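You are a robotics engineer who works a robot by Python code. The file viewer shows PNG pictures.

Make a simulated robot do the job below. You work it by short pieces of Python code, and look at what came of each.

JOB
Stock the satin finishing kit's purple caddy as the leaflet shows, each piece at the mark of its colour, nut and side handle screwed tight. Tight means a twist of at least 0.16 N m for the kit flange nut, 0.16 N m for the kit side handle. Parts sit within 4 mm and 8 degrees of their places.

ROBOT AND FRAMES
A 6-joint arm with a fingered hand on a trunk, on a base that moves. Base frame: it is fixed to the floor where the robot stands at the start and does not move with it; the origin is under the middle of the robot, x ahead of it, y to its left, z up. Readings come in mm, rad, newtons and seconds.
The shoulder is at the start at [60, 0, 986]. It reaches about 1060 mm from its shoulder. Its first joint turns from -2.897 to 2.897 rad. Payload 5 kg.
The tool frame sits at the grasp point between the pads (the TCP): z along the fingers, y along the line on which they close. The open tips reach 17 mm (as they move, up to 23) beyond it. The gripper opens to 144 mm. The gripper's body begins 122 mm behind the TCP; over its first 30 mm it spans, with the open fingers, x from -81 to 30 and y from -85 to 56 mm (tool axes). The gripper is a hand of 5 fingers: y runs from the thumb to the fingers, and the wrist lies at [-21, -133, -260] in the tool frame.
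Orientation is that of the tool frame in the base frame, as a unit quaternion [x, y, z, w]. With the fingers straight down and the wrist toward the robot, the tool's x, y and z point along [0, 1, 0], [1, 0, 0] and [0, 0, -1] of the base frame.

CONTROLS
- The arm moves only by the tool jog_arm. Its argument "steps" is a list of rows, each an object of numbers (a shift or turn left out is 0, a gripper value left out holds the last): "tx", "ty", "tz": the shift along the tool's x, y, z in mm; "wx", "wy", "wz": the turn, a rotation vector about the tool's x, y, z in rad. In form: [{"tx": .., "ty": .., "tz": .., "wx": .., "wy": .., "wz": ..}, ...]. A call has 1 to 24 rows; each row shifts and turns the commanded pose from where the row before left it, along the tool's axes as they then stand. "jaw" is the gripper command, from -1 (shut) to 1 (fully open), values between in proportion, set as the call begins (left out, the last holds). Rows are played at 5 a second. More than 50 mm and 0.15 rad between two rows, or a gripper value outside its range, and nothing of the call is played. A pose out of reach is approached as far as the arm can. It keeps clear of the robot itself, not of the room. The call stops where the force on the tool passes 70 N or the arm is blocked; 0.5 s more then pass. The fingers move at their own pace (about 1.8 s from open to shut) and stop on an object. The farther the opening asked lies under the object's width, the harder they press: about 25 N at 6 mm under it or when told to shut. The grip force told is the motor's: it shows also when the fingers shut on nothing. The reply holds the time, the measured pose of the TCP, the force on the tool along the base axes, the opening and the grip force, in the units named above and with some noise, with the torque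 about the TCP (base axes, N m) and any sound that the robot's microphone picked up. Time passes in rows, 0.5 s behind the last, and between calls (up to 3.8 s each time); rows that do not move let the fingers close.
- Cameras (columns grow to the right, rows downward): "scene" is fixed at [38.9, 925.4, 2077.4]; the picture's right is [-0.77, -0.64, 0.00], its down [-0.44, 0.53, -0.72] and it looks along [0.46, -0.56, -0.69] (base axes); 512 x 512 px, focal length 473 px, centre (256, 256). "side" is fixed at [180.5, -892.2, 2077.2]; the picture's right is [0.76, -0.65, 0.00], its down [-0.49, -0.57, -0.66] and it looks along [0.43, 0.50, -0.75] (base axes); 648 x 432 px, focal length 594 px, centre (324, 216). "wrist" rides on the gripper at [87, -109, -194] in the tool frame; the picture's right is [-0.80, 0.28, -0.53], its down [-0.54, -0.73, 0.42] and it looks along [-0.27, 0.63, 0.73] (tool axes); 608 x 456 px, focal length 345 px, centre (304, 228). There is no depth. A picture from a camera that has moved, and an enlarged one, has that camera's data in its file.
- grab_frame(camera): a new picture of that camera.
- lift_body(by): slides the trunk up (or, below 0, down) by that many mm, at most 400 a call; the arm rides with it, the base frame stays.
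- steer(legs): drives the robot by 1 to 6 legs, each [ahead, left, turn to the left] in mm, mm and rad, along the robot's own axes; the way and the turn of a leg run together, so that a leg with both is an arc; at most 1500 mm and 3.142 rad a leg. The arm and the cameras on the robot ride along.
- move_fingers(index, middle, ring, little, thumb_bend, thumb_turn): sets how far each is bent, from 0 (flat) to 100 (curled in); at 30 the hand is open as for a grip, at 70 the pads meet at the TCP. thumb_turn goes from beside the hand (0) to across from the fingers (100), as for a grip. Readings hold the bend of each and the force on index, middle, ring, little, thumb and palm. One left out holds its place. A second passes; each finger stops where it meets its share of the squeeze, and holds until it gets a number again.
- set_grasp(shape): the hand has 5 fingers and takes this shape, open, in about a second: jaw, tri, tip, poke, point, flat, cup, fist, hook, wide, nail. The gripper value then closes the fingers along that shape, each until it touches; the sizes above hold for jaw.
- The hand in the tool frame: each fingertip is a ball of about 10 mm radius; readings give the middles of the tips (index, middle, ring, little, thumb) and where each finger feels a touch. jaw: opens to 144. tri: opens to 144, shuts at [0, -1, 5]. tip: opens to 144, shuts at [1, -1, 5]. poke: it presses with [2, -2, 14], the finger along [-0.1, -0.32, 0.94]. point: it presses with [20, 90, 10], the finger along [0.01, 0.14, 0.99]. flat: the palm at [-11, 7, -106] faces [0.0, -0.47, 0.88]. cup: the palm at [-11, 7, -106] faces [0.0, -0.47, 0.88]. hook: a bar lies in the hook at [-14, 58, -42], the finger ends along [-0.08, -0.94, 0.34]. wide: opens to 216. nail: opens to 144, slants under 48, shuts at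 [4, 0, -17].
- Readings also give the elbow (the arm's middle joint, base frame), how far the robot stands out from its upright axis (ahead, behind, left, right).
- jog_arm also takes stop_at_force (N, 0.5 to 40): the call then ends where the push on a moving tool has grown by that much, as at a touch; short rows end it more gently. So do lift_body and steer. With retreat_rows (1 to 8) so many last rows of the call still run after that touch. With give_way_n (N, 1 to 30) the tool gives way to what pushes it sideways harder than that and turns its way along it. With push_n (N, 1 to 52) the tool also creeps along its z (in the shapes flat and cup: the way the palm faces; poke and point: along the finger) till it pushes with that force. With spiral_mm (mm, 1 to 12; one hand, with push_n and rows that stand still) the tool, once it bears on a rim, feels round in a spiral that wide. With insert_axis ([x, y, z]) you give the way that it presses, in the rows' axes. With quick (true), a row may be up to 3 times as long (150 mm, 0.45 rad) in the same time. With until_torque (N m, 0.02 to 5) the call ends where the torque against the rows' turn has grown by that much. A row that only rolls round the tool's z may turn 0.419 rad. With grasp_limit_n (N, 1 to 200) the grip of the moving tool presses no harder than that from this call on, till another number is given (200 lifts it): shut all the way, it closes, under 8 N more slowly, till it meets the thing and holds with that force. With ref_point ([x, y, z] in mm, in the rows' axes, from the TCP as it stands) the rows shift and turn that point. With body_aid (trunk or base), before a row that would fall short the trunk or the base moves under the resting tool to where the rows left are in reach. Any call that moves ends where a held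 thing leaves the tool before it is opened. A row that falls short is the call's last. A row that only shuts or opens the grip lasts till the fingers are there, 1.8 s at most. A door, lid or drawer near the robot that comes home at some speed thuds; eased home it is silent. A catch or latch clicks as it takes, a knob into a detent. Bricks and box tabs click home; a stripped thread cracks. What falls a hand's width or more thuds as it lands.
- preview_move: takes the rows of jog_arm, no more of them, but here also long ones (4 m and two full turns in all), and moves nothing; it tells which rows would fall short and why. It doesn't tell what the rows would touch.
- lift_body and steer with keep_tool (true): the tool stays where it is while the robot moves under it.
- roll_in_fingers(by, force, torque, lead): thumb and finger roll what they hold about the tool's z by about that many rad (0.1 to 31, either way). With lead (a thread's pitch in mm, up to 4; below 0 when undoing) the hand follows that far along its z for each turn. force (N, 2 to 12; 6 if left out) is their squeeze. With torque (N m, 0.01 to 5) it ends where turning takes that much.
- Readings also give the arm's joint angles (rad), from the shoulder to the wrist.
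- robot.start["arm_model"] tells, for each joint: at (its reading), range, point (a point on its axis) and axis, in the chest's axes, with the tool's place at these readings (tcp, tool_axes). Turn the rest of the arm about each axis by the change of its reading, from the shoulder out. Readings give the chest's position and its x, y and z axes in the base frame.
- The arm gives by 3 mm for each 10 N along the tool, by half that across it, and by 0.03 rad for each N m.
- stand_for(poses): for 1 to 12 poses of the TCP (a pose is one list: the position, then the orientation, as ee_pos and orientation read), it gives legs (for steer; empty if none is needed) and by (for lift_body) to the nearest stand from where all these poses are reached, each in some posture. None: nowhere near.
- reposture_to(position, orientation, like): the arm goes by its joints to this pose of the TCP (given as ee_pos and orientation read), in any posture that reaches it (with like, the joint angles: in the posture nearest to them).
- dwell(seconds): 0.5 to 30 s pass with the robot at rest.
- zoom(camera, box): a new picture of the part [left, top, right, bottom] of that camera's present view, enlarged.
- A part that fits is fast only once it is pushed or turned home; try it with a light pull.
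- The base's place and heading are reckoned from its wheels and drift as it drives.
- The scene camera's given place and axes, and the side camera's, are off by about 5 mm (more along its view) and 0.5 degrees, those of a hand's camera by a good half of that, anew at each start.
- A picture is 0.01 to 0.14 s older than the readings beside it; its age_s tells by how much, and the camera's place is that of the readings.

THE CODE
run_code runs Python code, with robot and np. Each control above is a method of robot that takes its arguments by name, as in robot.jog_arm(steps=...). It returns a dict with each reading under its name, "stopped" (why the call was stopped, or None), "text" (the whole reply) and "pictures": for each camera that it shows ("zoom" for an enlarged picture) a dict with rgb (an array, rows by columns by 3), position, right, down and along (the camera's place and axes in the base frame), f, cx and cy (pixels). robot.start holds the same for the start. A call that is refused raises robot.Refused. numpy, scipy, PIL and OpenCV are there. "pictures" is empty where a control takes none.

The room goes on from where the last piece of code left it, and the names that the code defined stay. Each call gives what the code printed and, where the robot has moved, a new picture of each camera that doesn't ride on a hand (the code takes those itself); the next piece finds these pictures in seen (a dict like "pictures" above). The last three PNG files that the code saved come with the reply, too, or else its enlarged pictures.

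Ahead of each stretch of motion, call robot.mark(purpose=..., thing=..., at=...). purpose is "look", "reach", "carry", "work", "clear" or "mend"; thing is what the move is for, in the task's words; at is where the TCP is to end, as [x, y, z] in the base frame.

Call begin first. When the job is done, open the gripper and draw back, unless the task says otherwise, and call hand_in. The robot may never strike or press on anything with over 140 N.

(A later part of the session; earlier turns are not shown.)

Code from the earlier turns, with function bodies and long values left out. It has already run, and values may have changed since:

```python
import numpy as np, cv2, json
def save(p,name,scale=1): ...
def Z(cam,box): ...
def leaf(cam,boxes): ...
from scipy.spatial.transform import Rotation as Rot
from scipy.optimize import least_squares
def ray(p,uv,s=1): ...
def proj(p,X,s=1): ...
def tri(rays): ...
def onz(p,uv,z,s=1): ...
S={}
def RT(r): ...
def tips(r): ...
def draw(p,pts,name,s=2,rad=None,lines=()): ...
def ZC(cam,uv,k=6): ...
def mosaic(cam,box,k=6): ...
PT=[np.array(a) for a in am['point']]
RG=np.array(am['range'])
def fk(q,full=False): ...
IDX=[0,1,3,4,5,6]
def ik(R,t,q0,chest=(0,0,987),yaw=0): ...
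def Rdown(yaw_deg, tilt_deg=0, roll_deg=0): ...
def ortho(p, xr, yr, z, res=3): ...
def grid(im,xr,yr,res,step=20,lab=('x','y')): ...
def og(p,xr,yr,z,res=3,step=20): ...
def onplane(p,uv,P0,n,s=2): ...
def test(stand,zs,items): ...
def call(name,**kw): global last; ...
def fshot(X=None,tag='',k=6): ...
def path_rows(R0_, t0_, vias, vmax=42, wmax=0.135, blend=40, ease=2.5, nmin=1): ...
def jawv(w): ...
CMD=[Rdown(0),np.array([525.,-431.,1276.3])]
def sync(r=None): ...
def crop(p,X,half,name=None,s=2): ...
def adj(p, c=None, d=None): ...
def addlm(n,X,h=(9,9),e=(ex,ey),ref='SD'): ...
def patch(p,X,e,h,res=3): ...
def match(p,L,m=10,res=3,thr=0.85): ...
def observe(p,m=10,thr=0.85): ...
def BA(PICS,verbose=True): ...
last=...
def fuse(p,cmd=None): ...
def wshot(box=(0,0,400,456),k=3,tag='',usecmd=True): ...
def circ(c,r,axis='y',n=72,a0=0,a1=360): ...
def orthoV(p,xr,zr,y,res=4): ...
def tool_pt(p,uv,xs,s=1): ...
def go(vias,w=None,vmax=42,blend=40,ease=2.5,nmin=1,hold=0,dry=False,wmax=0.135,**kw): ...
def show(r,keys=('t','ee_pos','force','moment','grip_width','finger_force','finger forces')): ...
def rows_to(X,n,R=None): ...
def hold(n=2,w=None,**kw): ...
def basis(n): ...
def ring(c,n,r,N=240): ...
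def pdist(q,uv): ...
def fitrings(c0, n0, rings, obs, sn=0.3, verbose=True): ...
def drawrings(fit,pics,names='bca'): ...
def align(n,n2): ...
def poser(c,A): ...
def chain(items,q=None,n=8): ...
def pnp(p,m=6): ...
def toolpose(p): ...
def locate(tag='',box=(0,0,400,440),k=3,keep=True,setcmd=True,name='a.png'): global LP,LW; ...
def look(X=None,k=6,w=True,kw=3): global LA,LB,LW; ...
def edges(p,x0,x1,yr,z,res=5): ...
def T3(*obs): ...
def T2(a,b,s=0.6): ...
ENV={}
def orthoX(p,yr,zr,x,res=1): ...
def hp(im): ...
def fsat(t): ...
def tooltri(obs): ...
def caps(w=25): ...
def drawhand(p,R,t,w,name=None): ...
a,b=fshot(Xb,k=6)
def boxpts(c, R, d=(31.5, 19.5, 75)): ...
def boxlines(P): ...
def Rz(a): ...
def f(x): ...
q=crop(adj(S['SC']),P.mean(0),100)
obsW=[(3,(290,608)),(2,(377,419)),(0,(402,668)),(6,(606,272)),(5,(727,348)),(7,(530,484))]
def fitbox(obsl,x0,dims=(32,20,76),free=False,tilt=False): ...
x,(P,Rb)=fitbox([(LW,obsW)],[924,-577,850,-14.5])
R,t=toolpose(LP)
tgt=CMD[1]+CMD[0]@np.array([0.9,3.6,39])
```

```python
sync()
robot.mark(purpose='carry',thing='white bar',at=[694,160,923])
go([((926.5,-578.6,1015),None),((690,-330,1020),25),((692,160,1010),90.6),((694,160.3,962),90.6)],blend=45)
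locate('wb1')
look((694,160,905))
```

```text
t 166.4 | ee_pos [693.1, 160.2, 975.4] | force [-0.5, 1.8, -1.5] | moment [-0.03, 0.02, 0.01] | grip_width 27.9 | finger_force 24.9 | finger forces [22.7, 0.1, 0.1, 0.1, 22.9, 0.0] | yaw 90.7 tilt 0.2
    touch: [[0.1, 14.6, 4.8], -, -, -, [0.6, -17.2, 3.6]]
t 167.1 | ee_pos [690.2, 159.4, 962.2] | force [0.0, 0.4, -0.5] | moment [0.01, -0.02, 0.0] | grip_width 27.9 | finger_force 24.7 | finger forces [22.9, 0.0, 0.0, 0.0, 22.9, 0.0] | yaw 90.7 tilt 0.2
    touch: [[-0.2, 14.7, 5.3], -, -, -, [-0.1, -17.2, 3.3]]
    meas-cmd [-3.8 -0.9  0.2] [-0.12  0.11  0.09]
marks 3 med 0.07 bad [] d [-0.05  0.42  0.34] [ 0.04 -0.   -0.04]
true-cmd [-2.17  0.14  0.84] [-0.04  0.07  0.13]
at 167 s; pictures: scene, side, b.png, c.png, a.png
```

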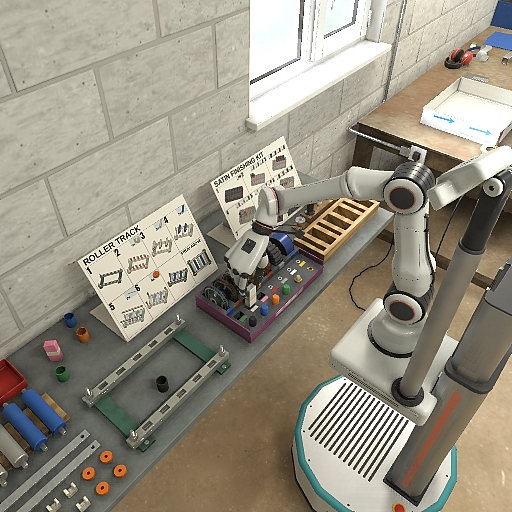

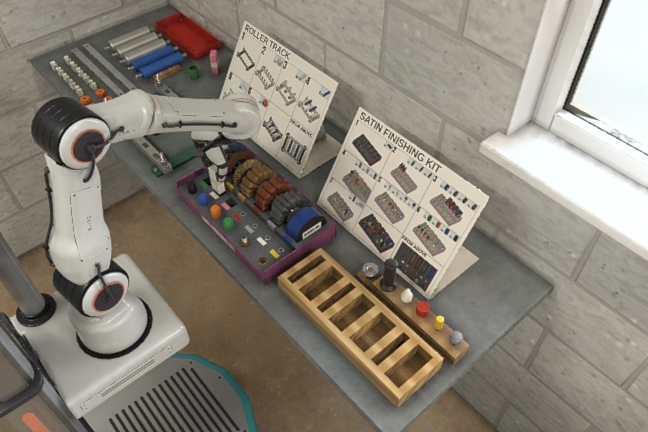

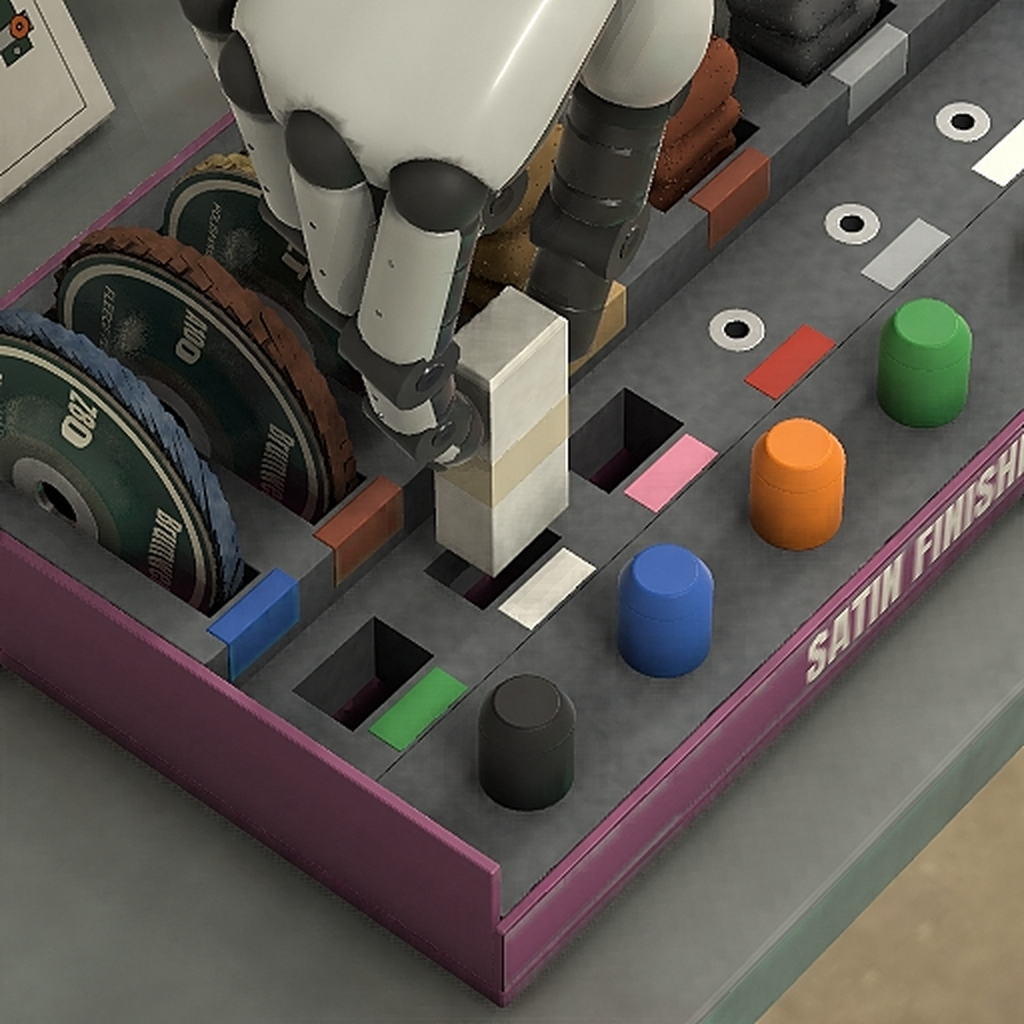

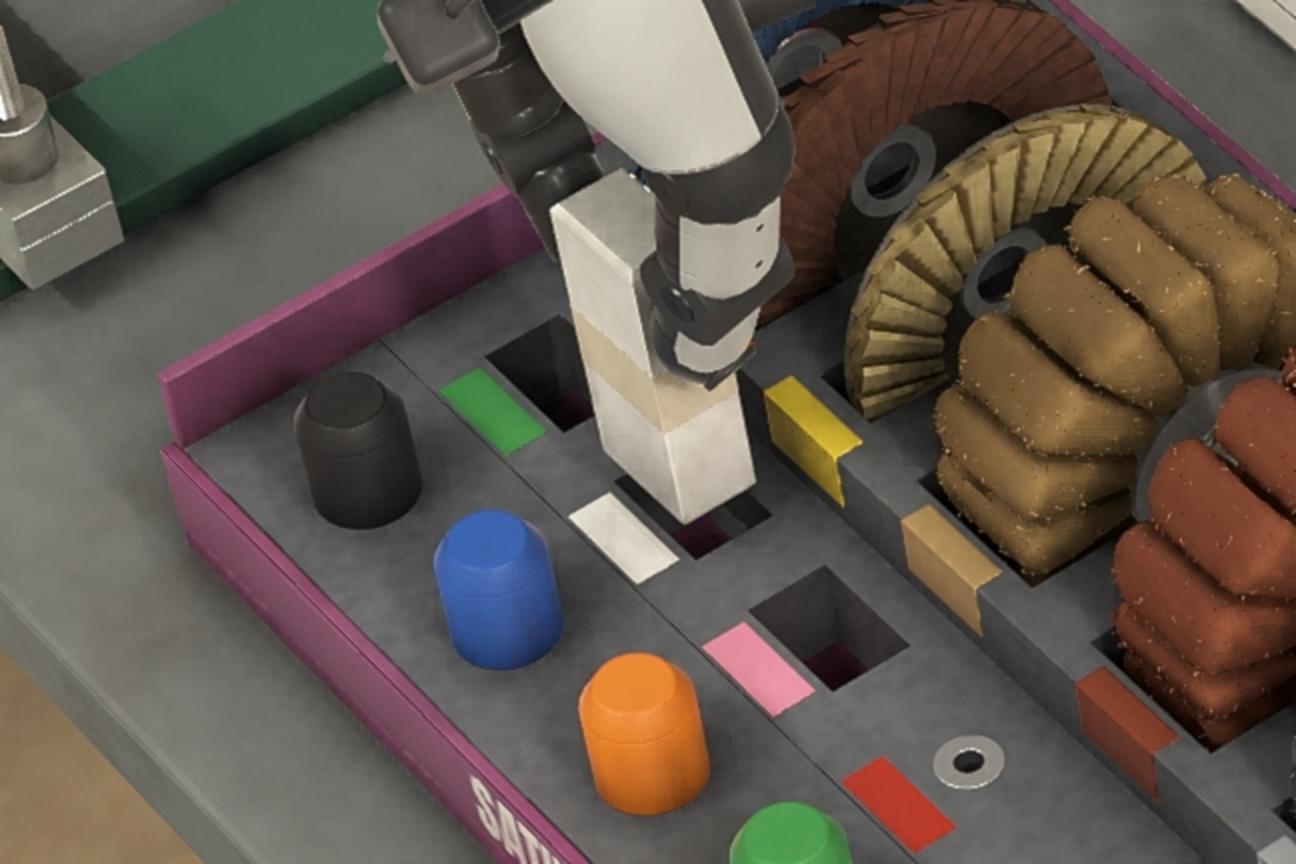

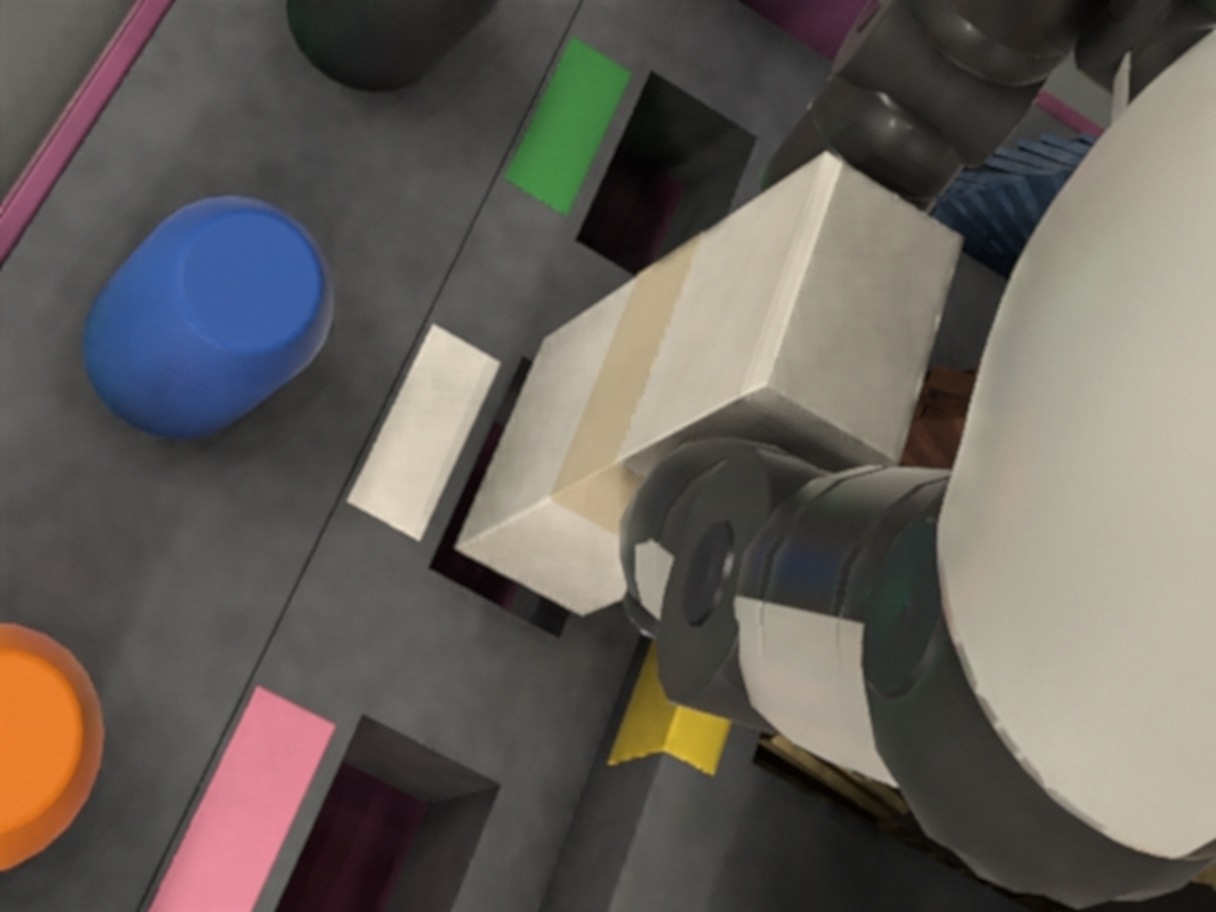

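```python
def fitrect(obsl,x0,dims=(34,22)):
    def f(x):
        P=boxpts(x[:3],Rz(x[3]),(x[4],x[5],0)); r=[]
        for p,ob in obsl:
            for i,uv in ob: r+=list((proj(p,P[i],2)-uv)/2*((P[i]-p['position'])@p['along'])/p['f'])
        return np.r_[r,0.01*(x[4:6]-dims)]
    s=least_squares(f,np.r_[x0,dims]); print('pocket',s.x.round(2),'res',s.fun[:-2].round(1)); return s.x
pk=fitrect([(LA,[(1,(424,571)),(2,(482,609)),(3,(561,536))]),(LB,[(2,(614,483)),(3,(696,560)),(0,(771,515))]),(LW,[(2,(524,357)),(3,(429,567)),(0,(560,637))])],[694,160,881,90.6])
ob=[(LA,[(2,(493,578)),(1,(436,540)),(3,(568,504)),(7,(569,319)),(4,(509,285))]),(LB,[(3,(684,524)),(0,(755,482)),(2,(603,449)),(6,(550,207)),(5,(622,167))]),(LW,[(3,(455,547)),(0,(582,615)),(2,(546,337)),(6,(829,149)),(5,(965,237))])]
x,(P,Rb)=fitbox(ob,[692,160,892,90.6],free=True,tilt=True)
print(CMD[1])
for p,n in((LA,'b.png'),(LB,'c.png'),(LW,'a.png')): draw(p,[],n,2,lines=boxlines(P)+[boxpts(pk[:3],Rz(pk[3]),(pk[4],pk[5],0))[[0,1,2,3,0]]])
```

```text
pocket [694.24 160.33 881.13  90.72  33.24  21.09] res [ 0.   0.   0.4  0.1  0.1  0.3  0.1 -0.5  0.1 -0.1  0.3  0.1 -0.1  0.   0.1  0.1 -0.1 -0.1]
[691.79 159.02 894.82  90.91  -1.17  -0.    32.38  19.86  75.92] res [-0.  -0.2  0.2  0.3  0.2  0.3 -0.3  0.1  0.2 -0.2 -0.1 -0.1  0.1 -0.1  0.1 -0.1 -0.1  0.2  0.4 -0.1  0.1  0.1  0.   0.   0.1 -0.  -0.1  0.  -0.1 -0.3]
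[691.83 160.44 962.84]
at 167 s; pictures: b.png, c.png, a.png
```

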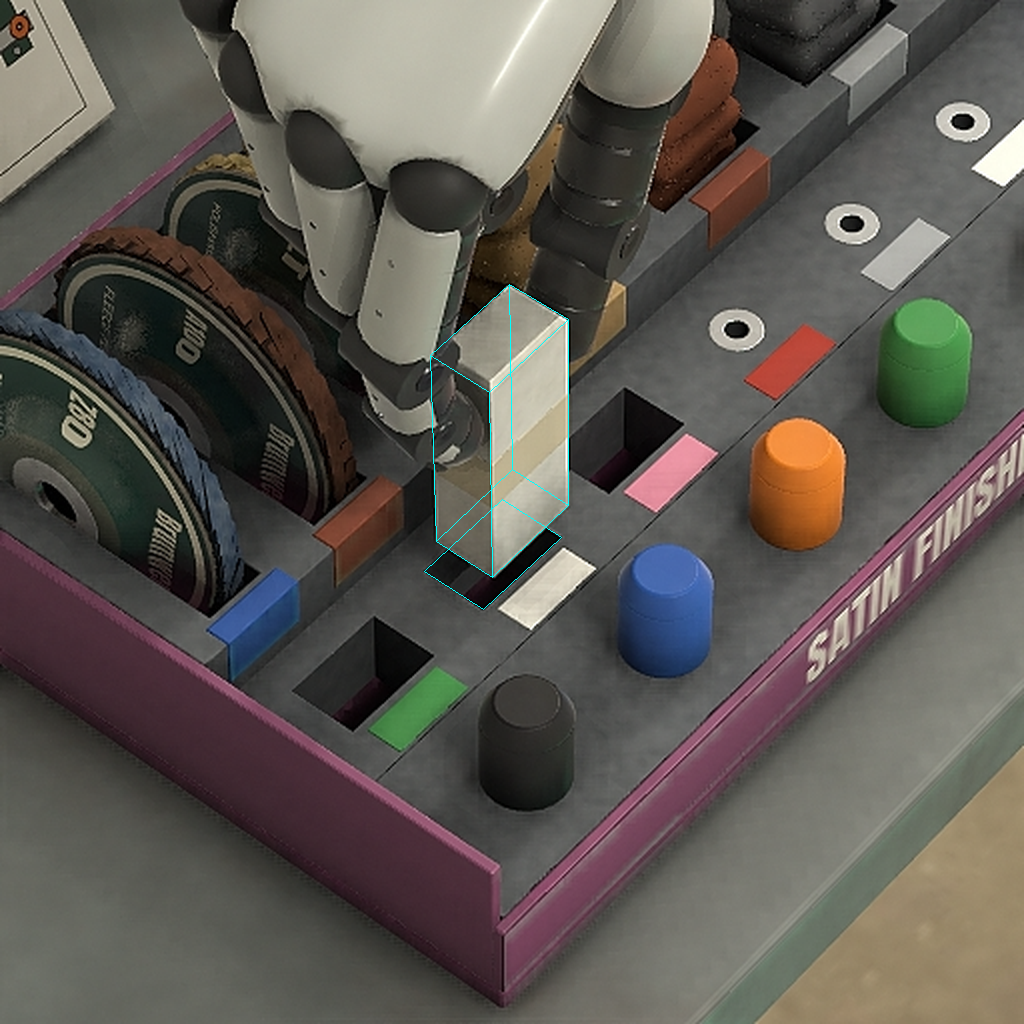

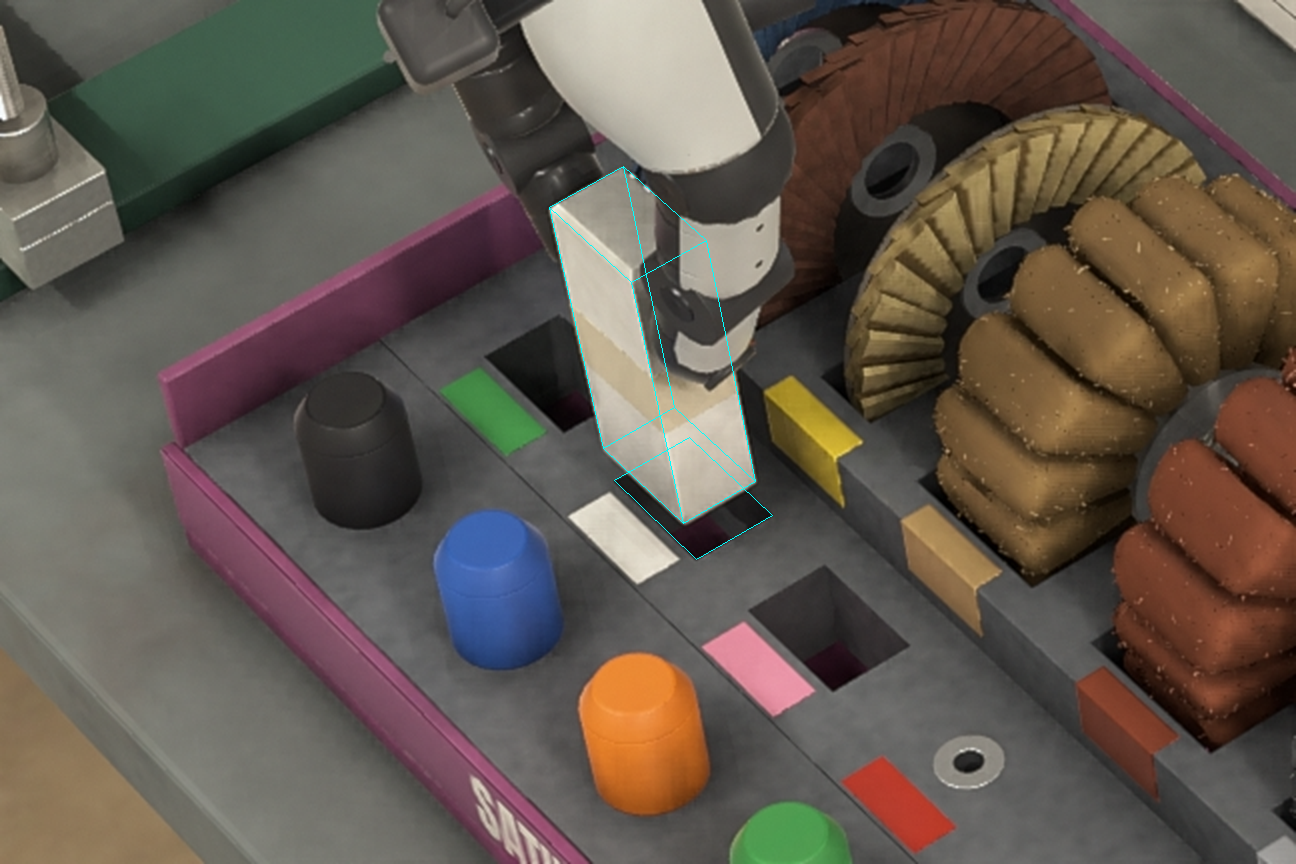

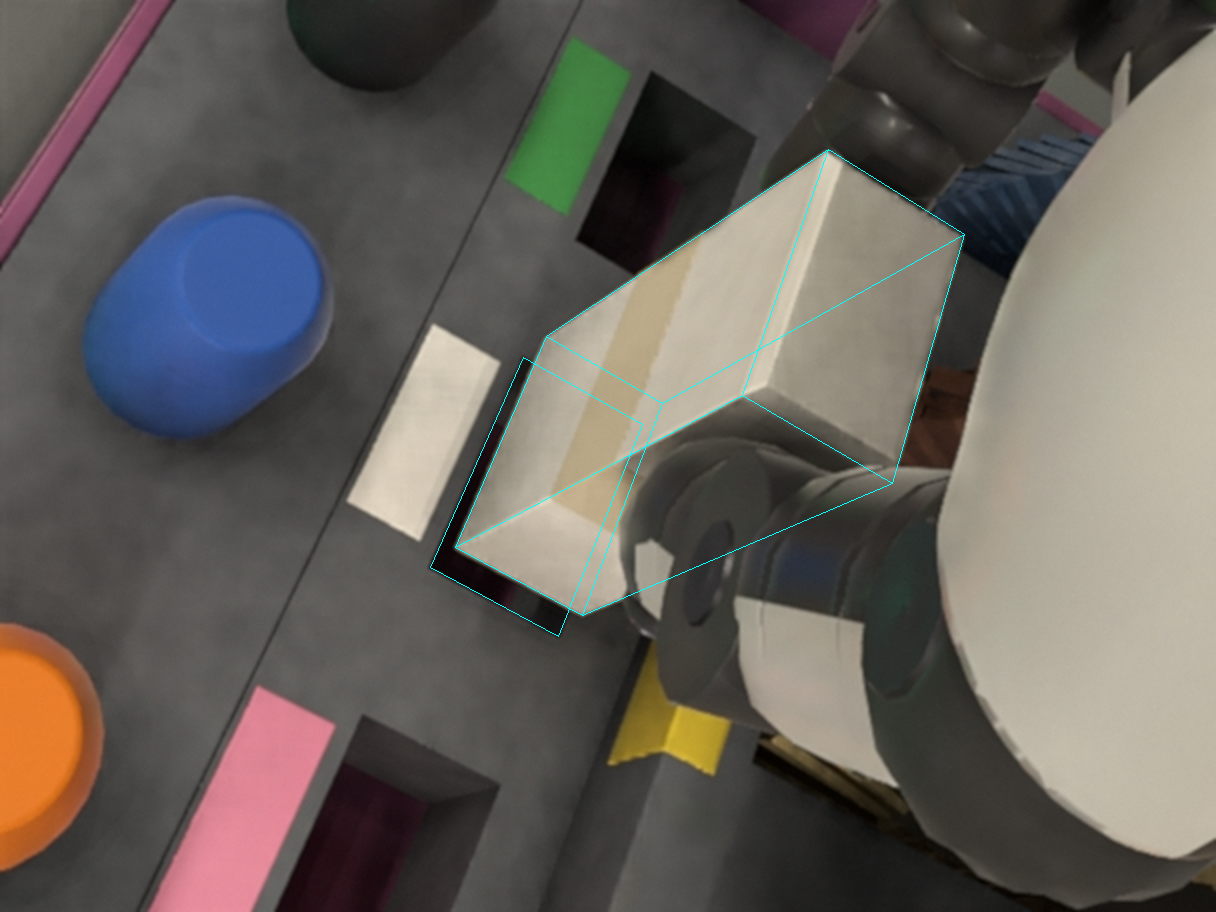

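```python
A=Rz(pk[3])@Rb.T
ps=poser(x[:3],A)
go([ps((pk[0],pk[1],883.3))],vmax=6)
locate('wb2'); look((694,160,900))
Pp=boxpts((pk[0],pk[1],883.3),Rz(pk[3]),(32.2,20,76))
for p,n in((LA,'b.png'),(LB,'c.png'),(LW,'a.png')): print(proj(p,Pp,2).round().tolist())
```

```text
t 168.0 | ee_pos [694.1, 160.7, 950.4] | force [0.3, 0.0, -0.6] | moment [0.02, -0.02, -0.02] | grip_width 27.9 | finger_force 25.1 | finger forces [22.8, 0.0, 0.0, 0.1, 22.8, 0.1] | yaw 90.3 tilt 1.2
    touch: [[0.2, 14.8, 4.3], -, -, -, [0.2, -16.8, 4.1]]
    meas-cmd [-0.18  0.34 -0.94] [ 0.02 -0.17 -0.2 ]
marks 3 med 0.08 bad [] d [-0.86  0.25  0.25] [ 0.03  0.03 -0.01]
true-cmd [ 0.4   0.89 -0.59] [ 0.09 -0.21 -0.11]
[[502.0, 485.0], [427.0, 554.0], [483.0, 590.0], [559.0, 520.0], [503.0, 297.0], [425.0, 367.0], [483.0, 403.0], [561.0, 333.0]]
[[764.0, 493.0], [684.0, 418.0], [613.0, 459.0], [692.0, 535.0], [720.0, 258.0], [638.0, 182.0], [563.0, 224.0], [645.0, 300.0]]
[[584.0, 633.0], [664.0, 420.0], [547.0, 353.0], [457.0, 565.0], [898.0, 501.0], [969.0, 252.0], [832.0, 166.0], [746.0, 413.0]]
at 168 s; pictures: scene, side, b.png, c.png, a.png
```

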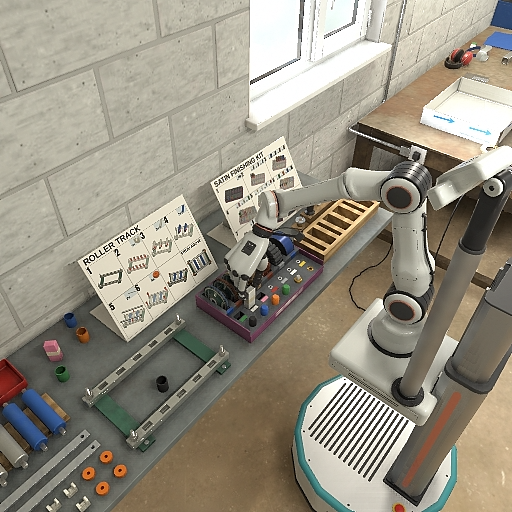

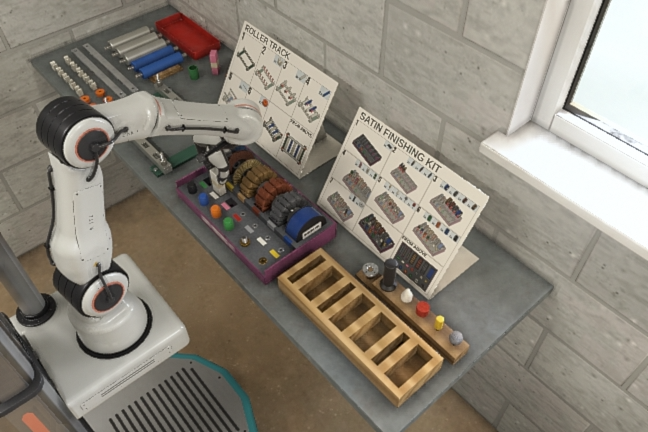

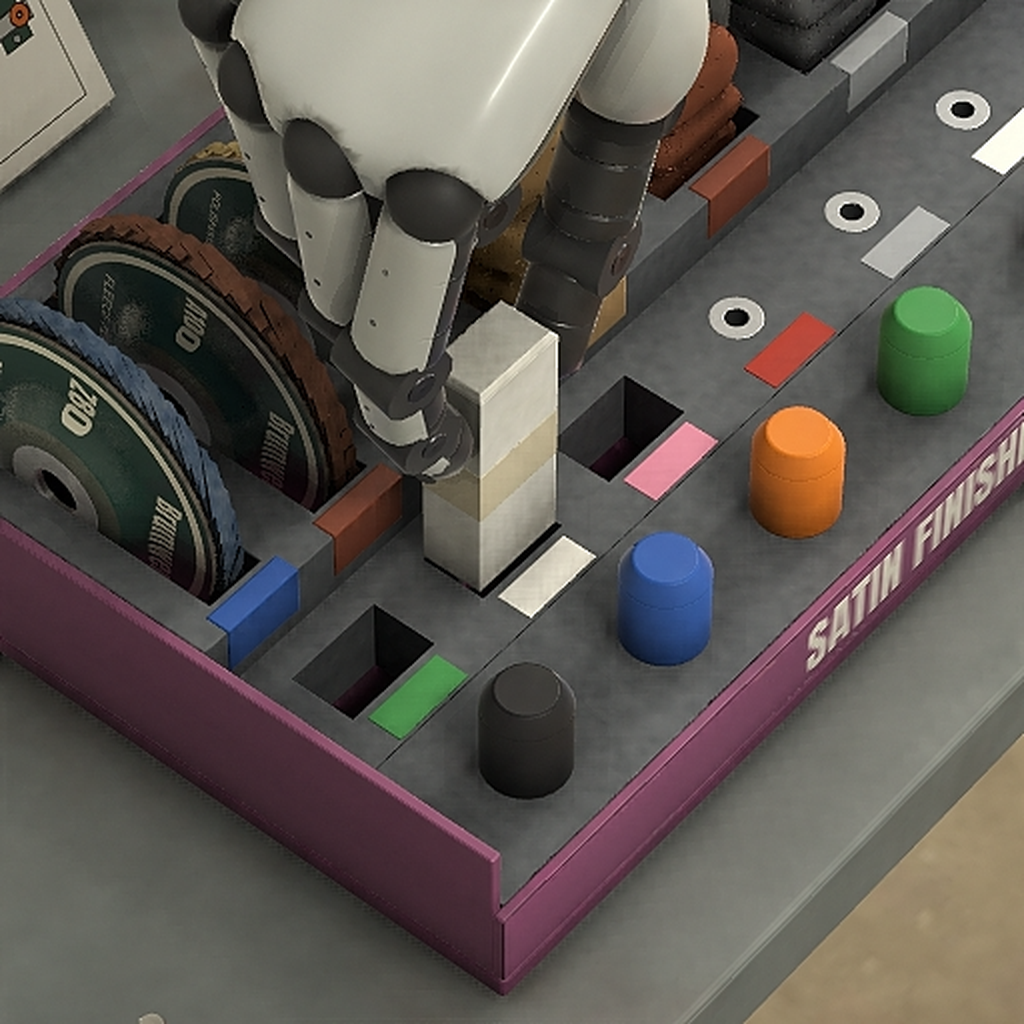

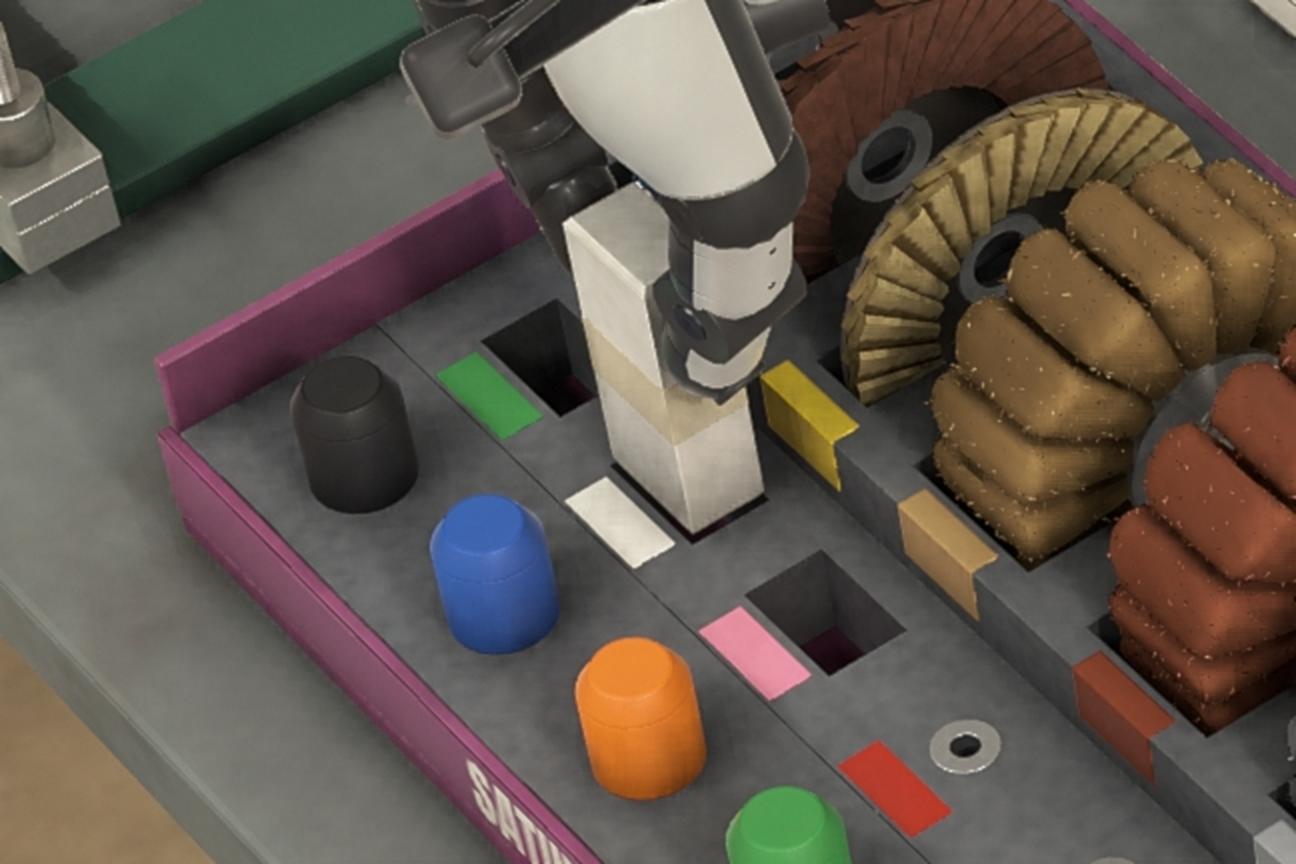

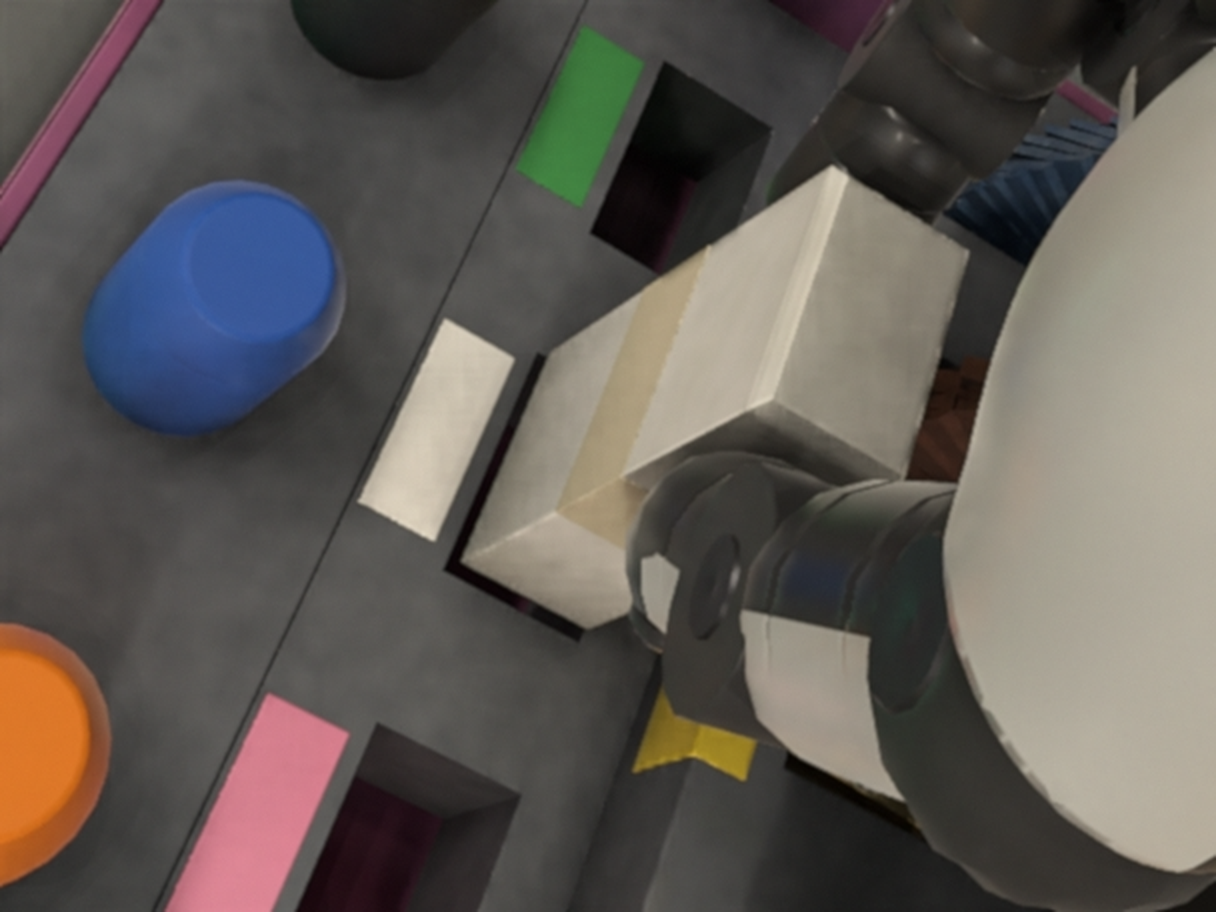

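```python
pk=fitrect([(LA,[(1,(424,559)),(2,(482,597)),(3,(561,524))]),(LB,[(2,(610,466)),(3,(692,543)),(0,(768,499))]),(LW,[(2,(538,353)),(3,(444,570)),(0,(579,640))])],[694,160,881,90.6])
ob=[(LA,[(2,(481,591)),(1,(424,555)),(3,(556,521)),(7,(559,335)),(4,(502,299))]),(LB,[(3,(692,533)),(0,(764,491)),(2,(613,458)),(6,(563,222)),(5,(637,180))]),(LW,[(3,(460,562)),(0,(589,630)),(2,(550,353)),(6,(836,164)),(5,(970,252))])]
x,(P,Rb)=fitbox(ob,[694,160,883,90.6],free=True,tilt=True)
d=pk[:2]-x[:2]; print('d',d)
if np.abs(d).max()<1.2:
    t0=CMD[1].copy(); dd=np.r_[d,0]
    r=go([(t0+dd+[0,0,-1],None),(t0+dd+[0,0,-33],None)],vmax=4,blend=1,stop_at_force=5)
    print(t0-CMD[1]); look((694,160,900))
```

```text
pocket [694.19 160.37 881.26  90.77  33.26  21.03] res [ 0.1  0.   0.4  0.1  0.1  0.3  0.1 -0.3  0.2  0.1  0.   0.1  0.1 -0.1  0.2 -0.1  0.   0. ]
[694.66 160.89 883.09  90.6   -0.    -0.17  32.04  19.99  76.11] res [-0.1 -0.   0.1 -0.2 -0.   0.1  0.  -0.1 -0.2 -0.1  0.   0.1  0.   0.1  0.1 -0.1 -0.   0.1  0.1  0.2  0.1 -0.  -0.2 -0.   0.  -0.1 -0.2 -0.   0.1 -0.2]
d [-0.46 -0.52]
t 170.6 | ee_pos [694.4, 160.9, 925.4] | force [-0.3, -1.3, -0.3] | moment [0.03, 0.01, -0.02] | grip_width 28.0 | finger_force 24.8 | finger forces [23.0, 0.0, 0.0, 0.1, 23.8, 0.0] | yaw 90.3 tilt 1.1
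    touch: [[0.2, 14.8, 4.6], -, -, -, [0.3, -17.8, 3.8]] / stopped in row 10: the force on the tool changed by as much as was asked; the commanded pose now lies on the row's line, as far along as the tool got
    cmd [694.21 160.74 925.4 ]
[ 0.46  0.52 25.35]
at 171 s; pictures: scene, side, b.png, c.png, a.png
```

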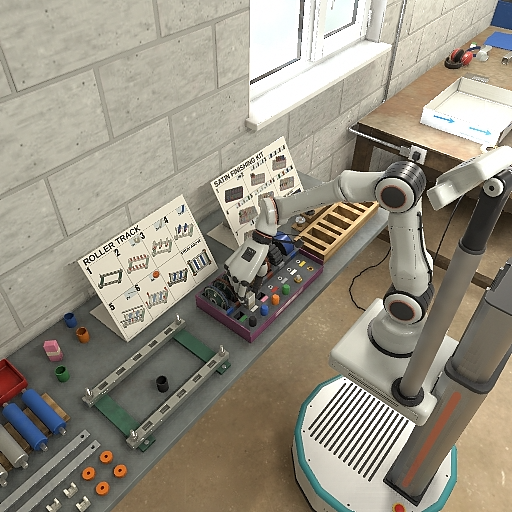

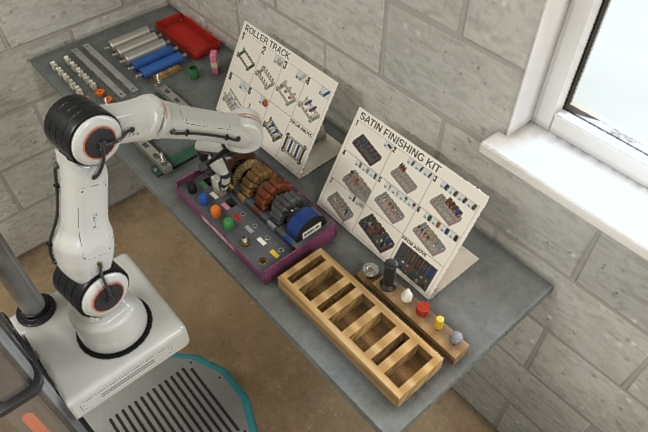

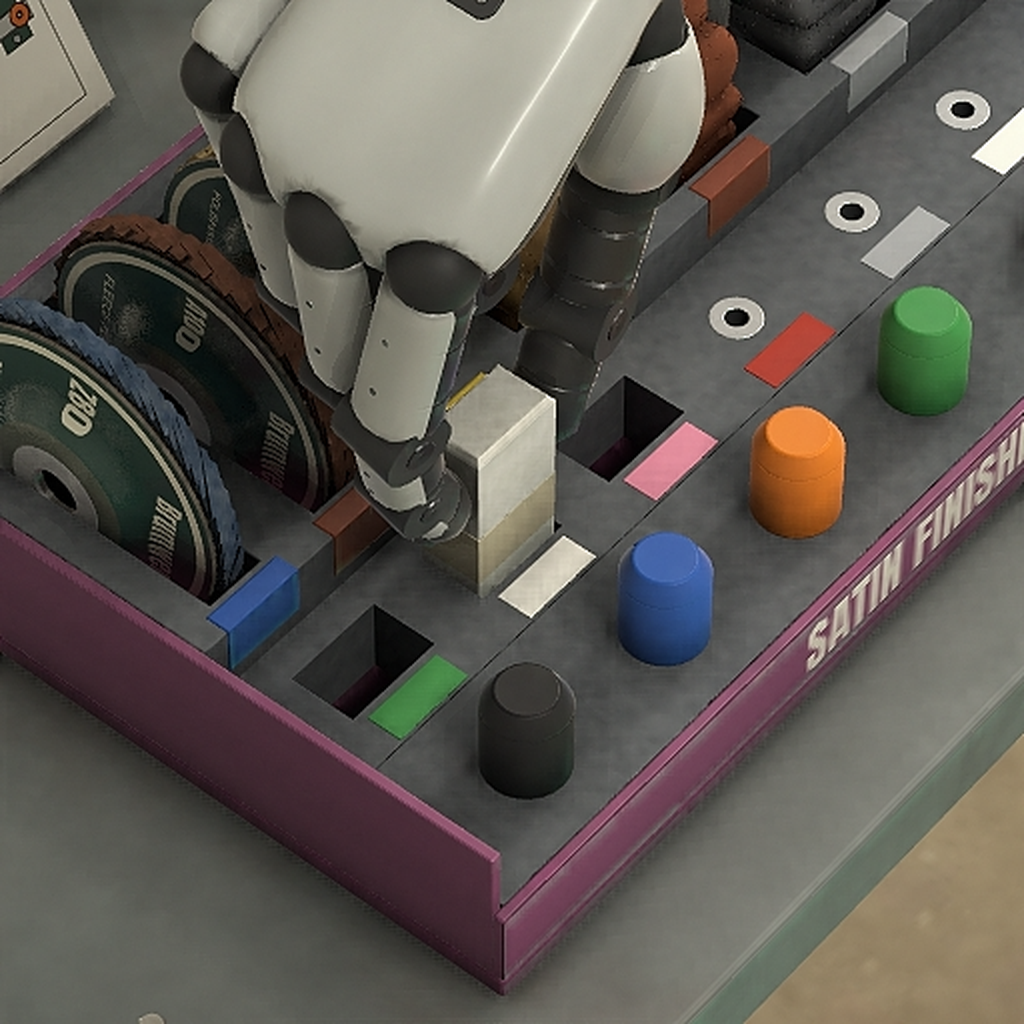

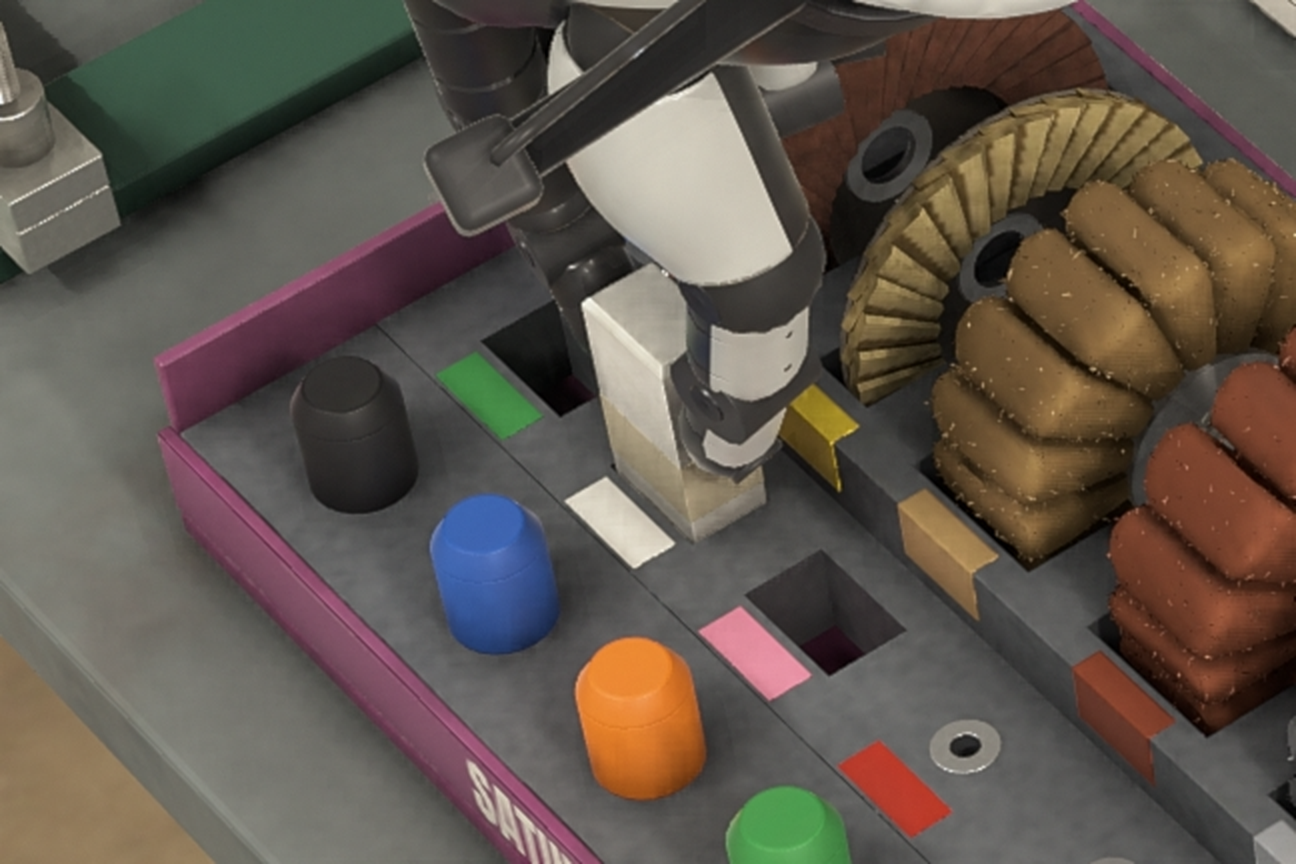

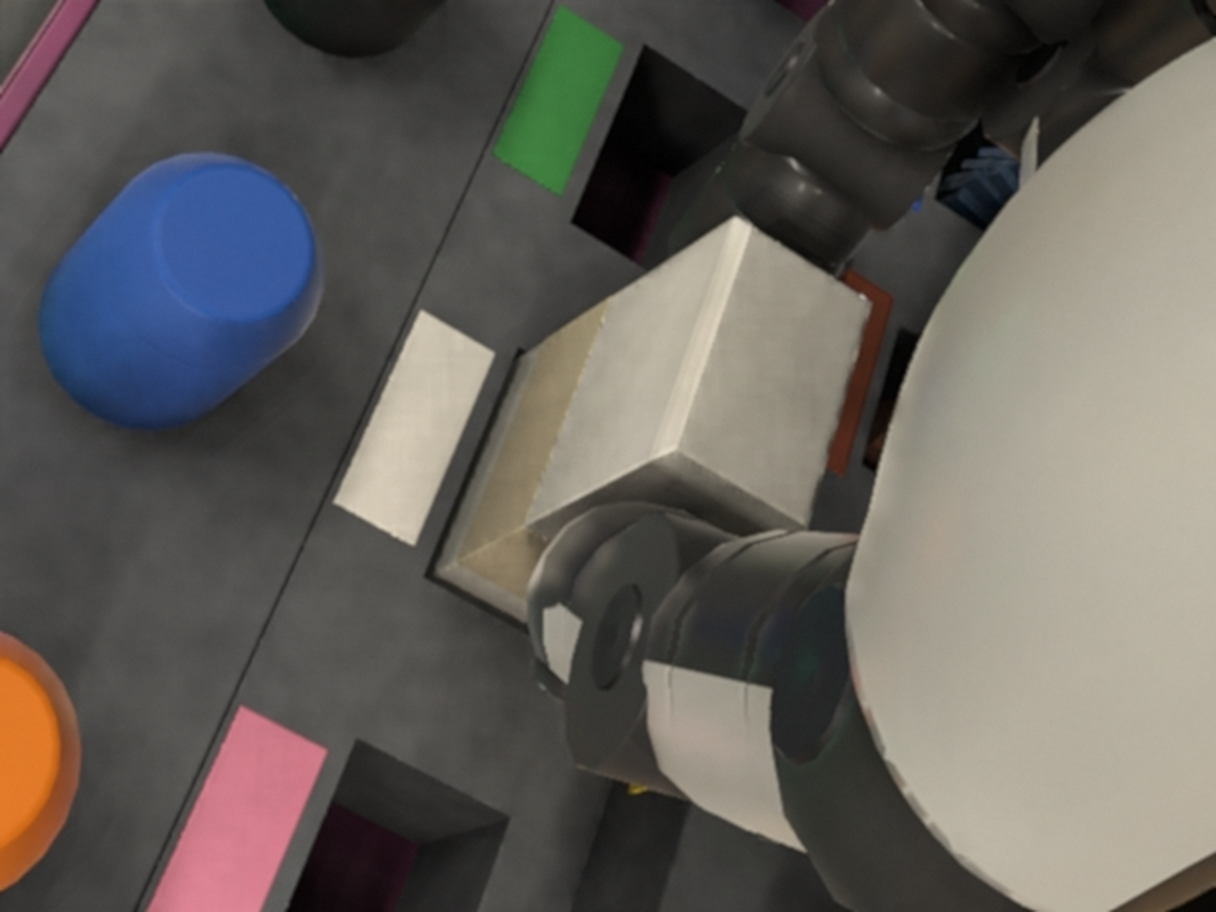

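```python
print(RG[IDX]); print(PT.round())
def d_rect(X,o,a,b,th=1.5):
    la,lb=np.linalg.norm(a),np.linalg.norm(b); ea=a/la; eb=b-ea*(b@ea); lb=np.linalg.norm(eb); eb/=lb; n=np.cross(ea,eb); D=X-o
    u,v,w=D@ea,D@eb,D@n
    return np.sqrt(np.maximum(np.maximum(-u,u-la),0)**2+np.maximum(np.maximum(-v,v-lb),0)**2+w**2)-th
def d_box(X,lo,hi):
    q=np.abs(X-(np.array(lo)+hi)/2)-(np.array(hi)-lo)/2
    return np.linalg.norm(np.maximum(q,0),axis=-1)+np.minimum(q.max(-1),0)
def d_cyl(X,c,ax,r,h):
    D=X-np.array(c); ax=np.array(ax,float); a=D@ax; rr=np.linalg.norm(D-a[...,None]*ax,axis=-1)
    q=np.stack([rr-r,np.abs(a)-h/2],-1); return np.linalg.norm(np.maximum(q,0),axis=-1)+np.minimum(q.max(-1),0)
E=ENV
def env_back(X):
    d={}
    d['RT']=d_rect(X,E['RT_TR'],E['RT_TL']-E['RT_TR'],E['RT_BR']-E['RT_TR'],2.5)
    d['SF']=d_rect(X,E['SF_TL'],E['SF_TR']-E['SF_TL'],E['SF_BL']-E['SF_TL'],2.5)
    d['wall']=1154-0.0105*X[:,1]-X[:,0]
    d['bench']=X[:,2]-851
    d['sill']=d_box(X,(1100,-1500,1140),(1300,-355,1176))
    return d
def armspheres(q,chest):
    R,t,pts=fk(q,True); pts=pts+chest; el,wr=pts[3],pts[5]
    s=np.linspace(0,1,30)[:,None]; return el+(wr-el)*s,np.linspace(65,48,30)
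print(fk(np.array(last['joint angles']),True)[2].round()+np.round(last['chest position']),last['elbow'])
p=S['gb1']; q=adj(p); Pg=boxpts((1088.7,25,850.8),Rz(45),(32,20,76)); draw(q,[],'a.png',2,lines=boxlines(Pg))
a,b=fshot(Pg.mean(0),k=4); draw(adj(a),[],'b.png',2,lines=boxlines(Pg)+[[E['RT_BR'],E['RT_TR'],E['RT_TL']],[E['SF_BL'],E['SF_TL'],E['SF_TR']]]); draw(adj(b),[],'c.png',2,lines=boxlines(Pg)+[[E['RT_BR'],E['RT_TR'],E['RT_TL']],[E['SF_BL'],E['SF_TL'],E['SF_TR']]])
```

```text
[[-2.86  2.86]
 [-1.47  2.06]
 [ 0.03  2.57]
 [-2.86  2.86]
 [-2.86  2.86]
 [-3.    3.  ]]
Traceback (most recent call last):
  File "code87", line 1, in <module>
    print(RG[IDX]); print(PT.round())
                          ^^^^^^^^
AttributeError: 'list' object has no attribute 'round'. Did you mean: 'count'?
at 171 s; pictures: none, as the robot has not moved
```

```python
def d_rect(X,o,a,b,th=1.5):
    la,lb=np.linalg.norm(a),np.linalg.norm(b); ea=a/la; eb=b-ea*(b@ea); lb=np.linalg.norm(eb); eb/=lb; n=np.cross(ea,eb); D=X-o
    u,v,w=D@ea,D@eb,D@n
    return np.sqrt(np.maximum(np.maximum(-u,u-la),0)**2+np.maximum(np.maximum(-v,v-lb),0)**2+w**2)-th
def d_box(X,lo,hi):
    q=np.abs(X-(np.array(lo)+hi)/2)-(np.array(hi)-lo)/2
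    return np.linalg.norm(np.maximum(q,0),axis=-1)+np.minimum(q.max(-1),0)
def d_cyl(X,c,ax,r,h):
    D=X-np.array(c); ax=np.array(ax,float); a=D@ax; rr=np.linalg.norm(D-a[...,None]*ax,axis=-1)
    q=np.stack([rr-r,np.abs(a)-h/2],-1); return np.linalg.norm(np.maximum(q,0),axis=-1)+np.minimum(q.max(-1),0)
E=ENV
def env_back(X):
    d={}
    d['RT']=d_rect(X,E['RT_TR'],E['RT_TL']-E['RT_TR'],E['RT_BR']-E['RT_TR'],2.5)
    d['SF']=d_rect(X,E['SF_TL'],E['SF_TR']-E['SF_TL'],E['SF_BL']-E['SF_TL'],2.5)
    d['wall']=1154-0.0105*X[:,1]-X[:,0]
    d['bench']=X[:,2]-851
    d['sill']=d_box(X,(1100,-1500,1140),(1300,-355,1176))
    return d
print(fk(np.array(last['joint angles']),True)[2].round()+np.round(last['chest position']),last['elbow'])
p=S['gb1']; q=adj(p); Pg=boxpts((1088.7,25,850.8),Rz(45),(32,20,76)); draw(q,[],'a.png',2,lines=boxlines(Pg))
LL=[[E['RT_BR'],E['RT_TR'],E['RT_TL']],[E['SF_BL'],E['SF_TL'],E['SF_TR']]]
a,b=fshot(Pg.mean(0)+[-50,0,50],k=4); draw(adj(a),[],'b.png',2,lines=boxlines(Pg)+LL); draw(adj(b),[],'c.png',2,lines=boxlines(Pg)+LL)
```

```text
[[ 272.  -40.  895.]
 [ 272.  -39. 1066.]
 [ 291.  -37. 1171.]
 [ 374.  -25. 1407.]
 [ 500.   -7. 1356.]
 [ 717.   23. 1183.]
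 [ 717.   67. 1128.]] [371.0, -26.8, 1405.4]
at 171 s; pictures: a.png, b.png, c.png
```

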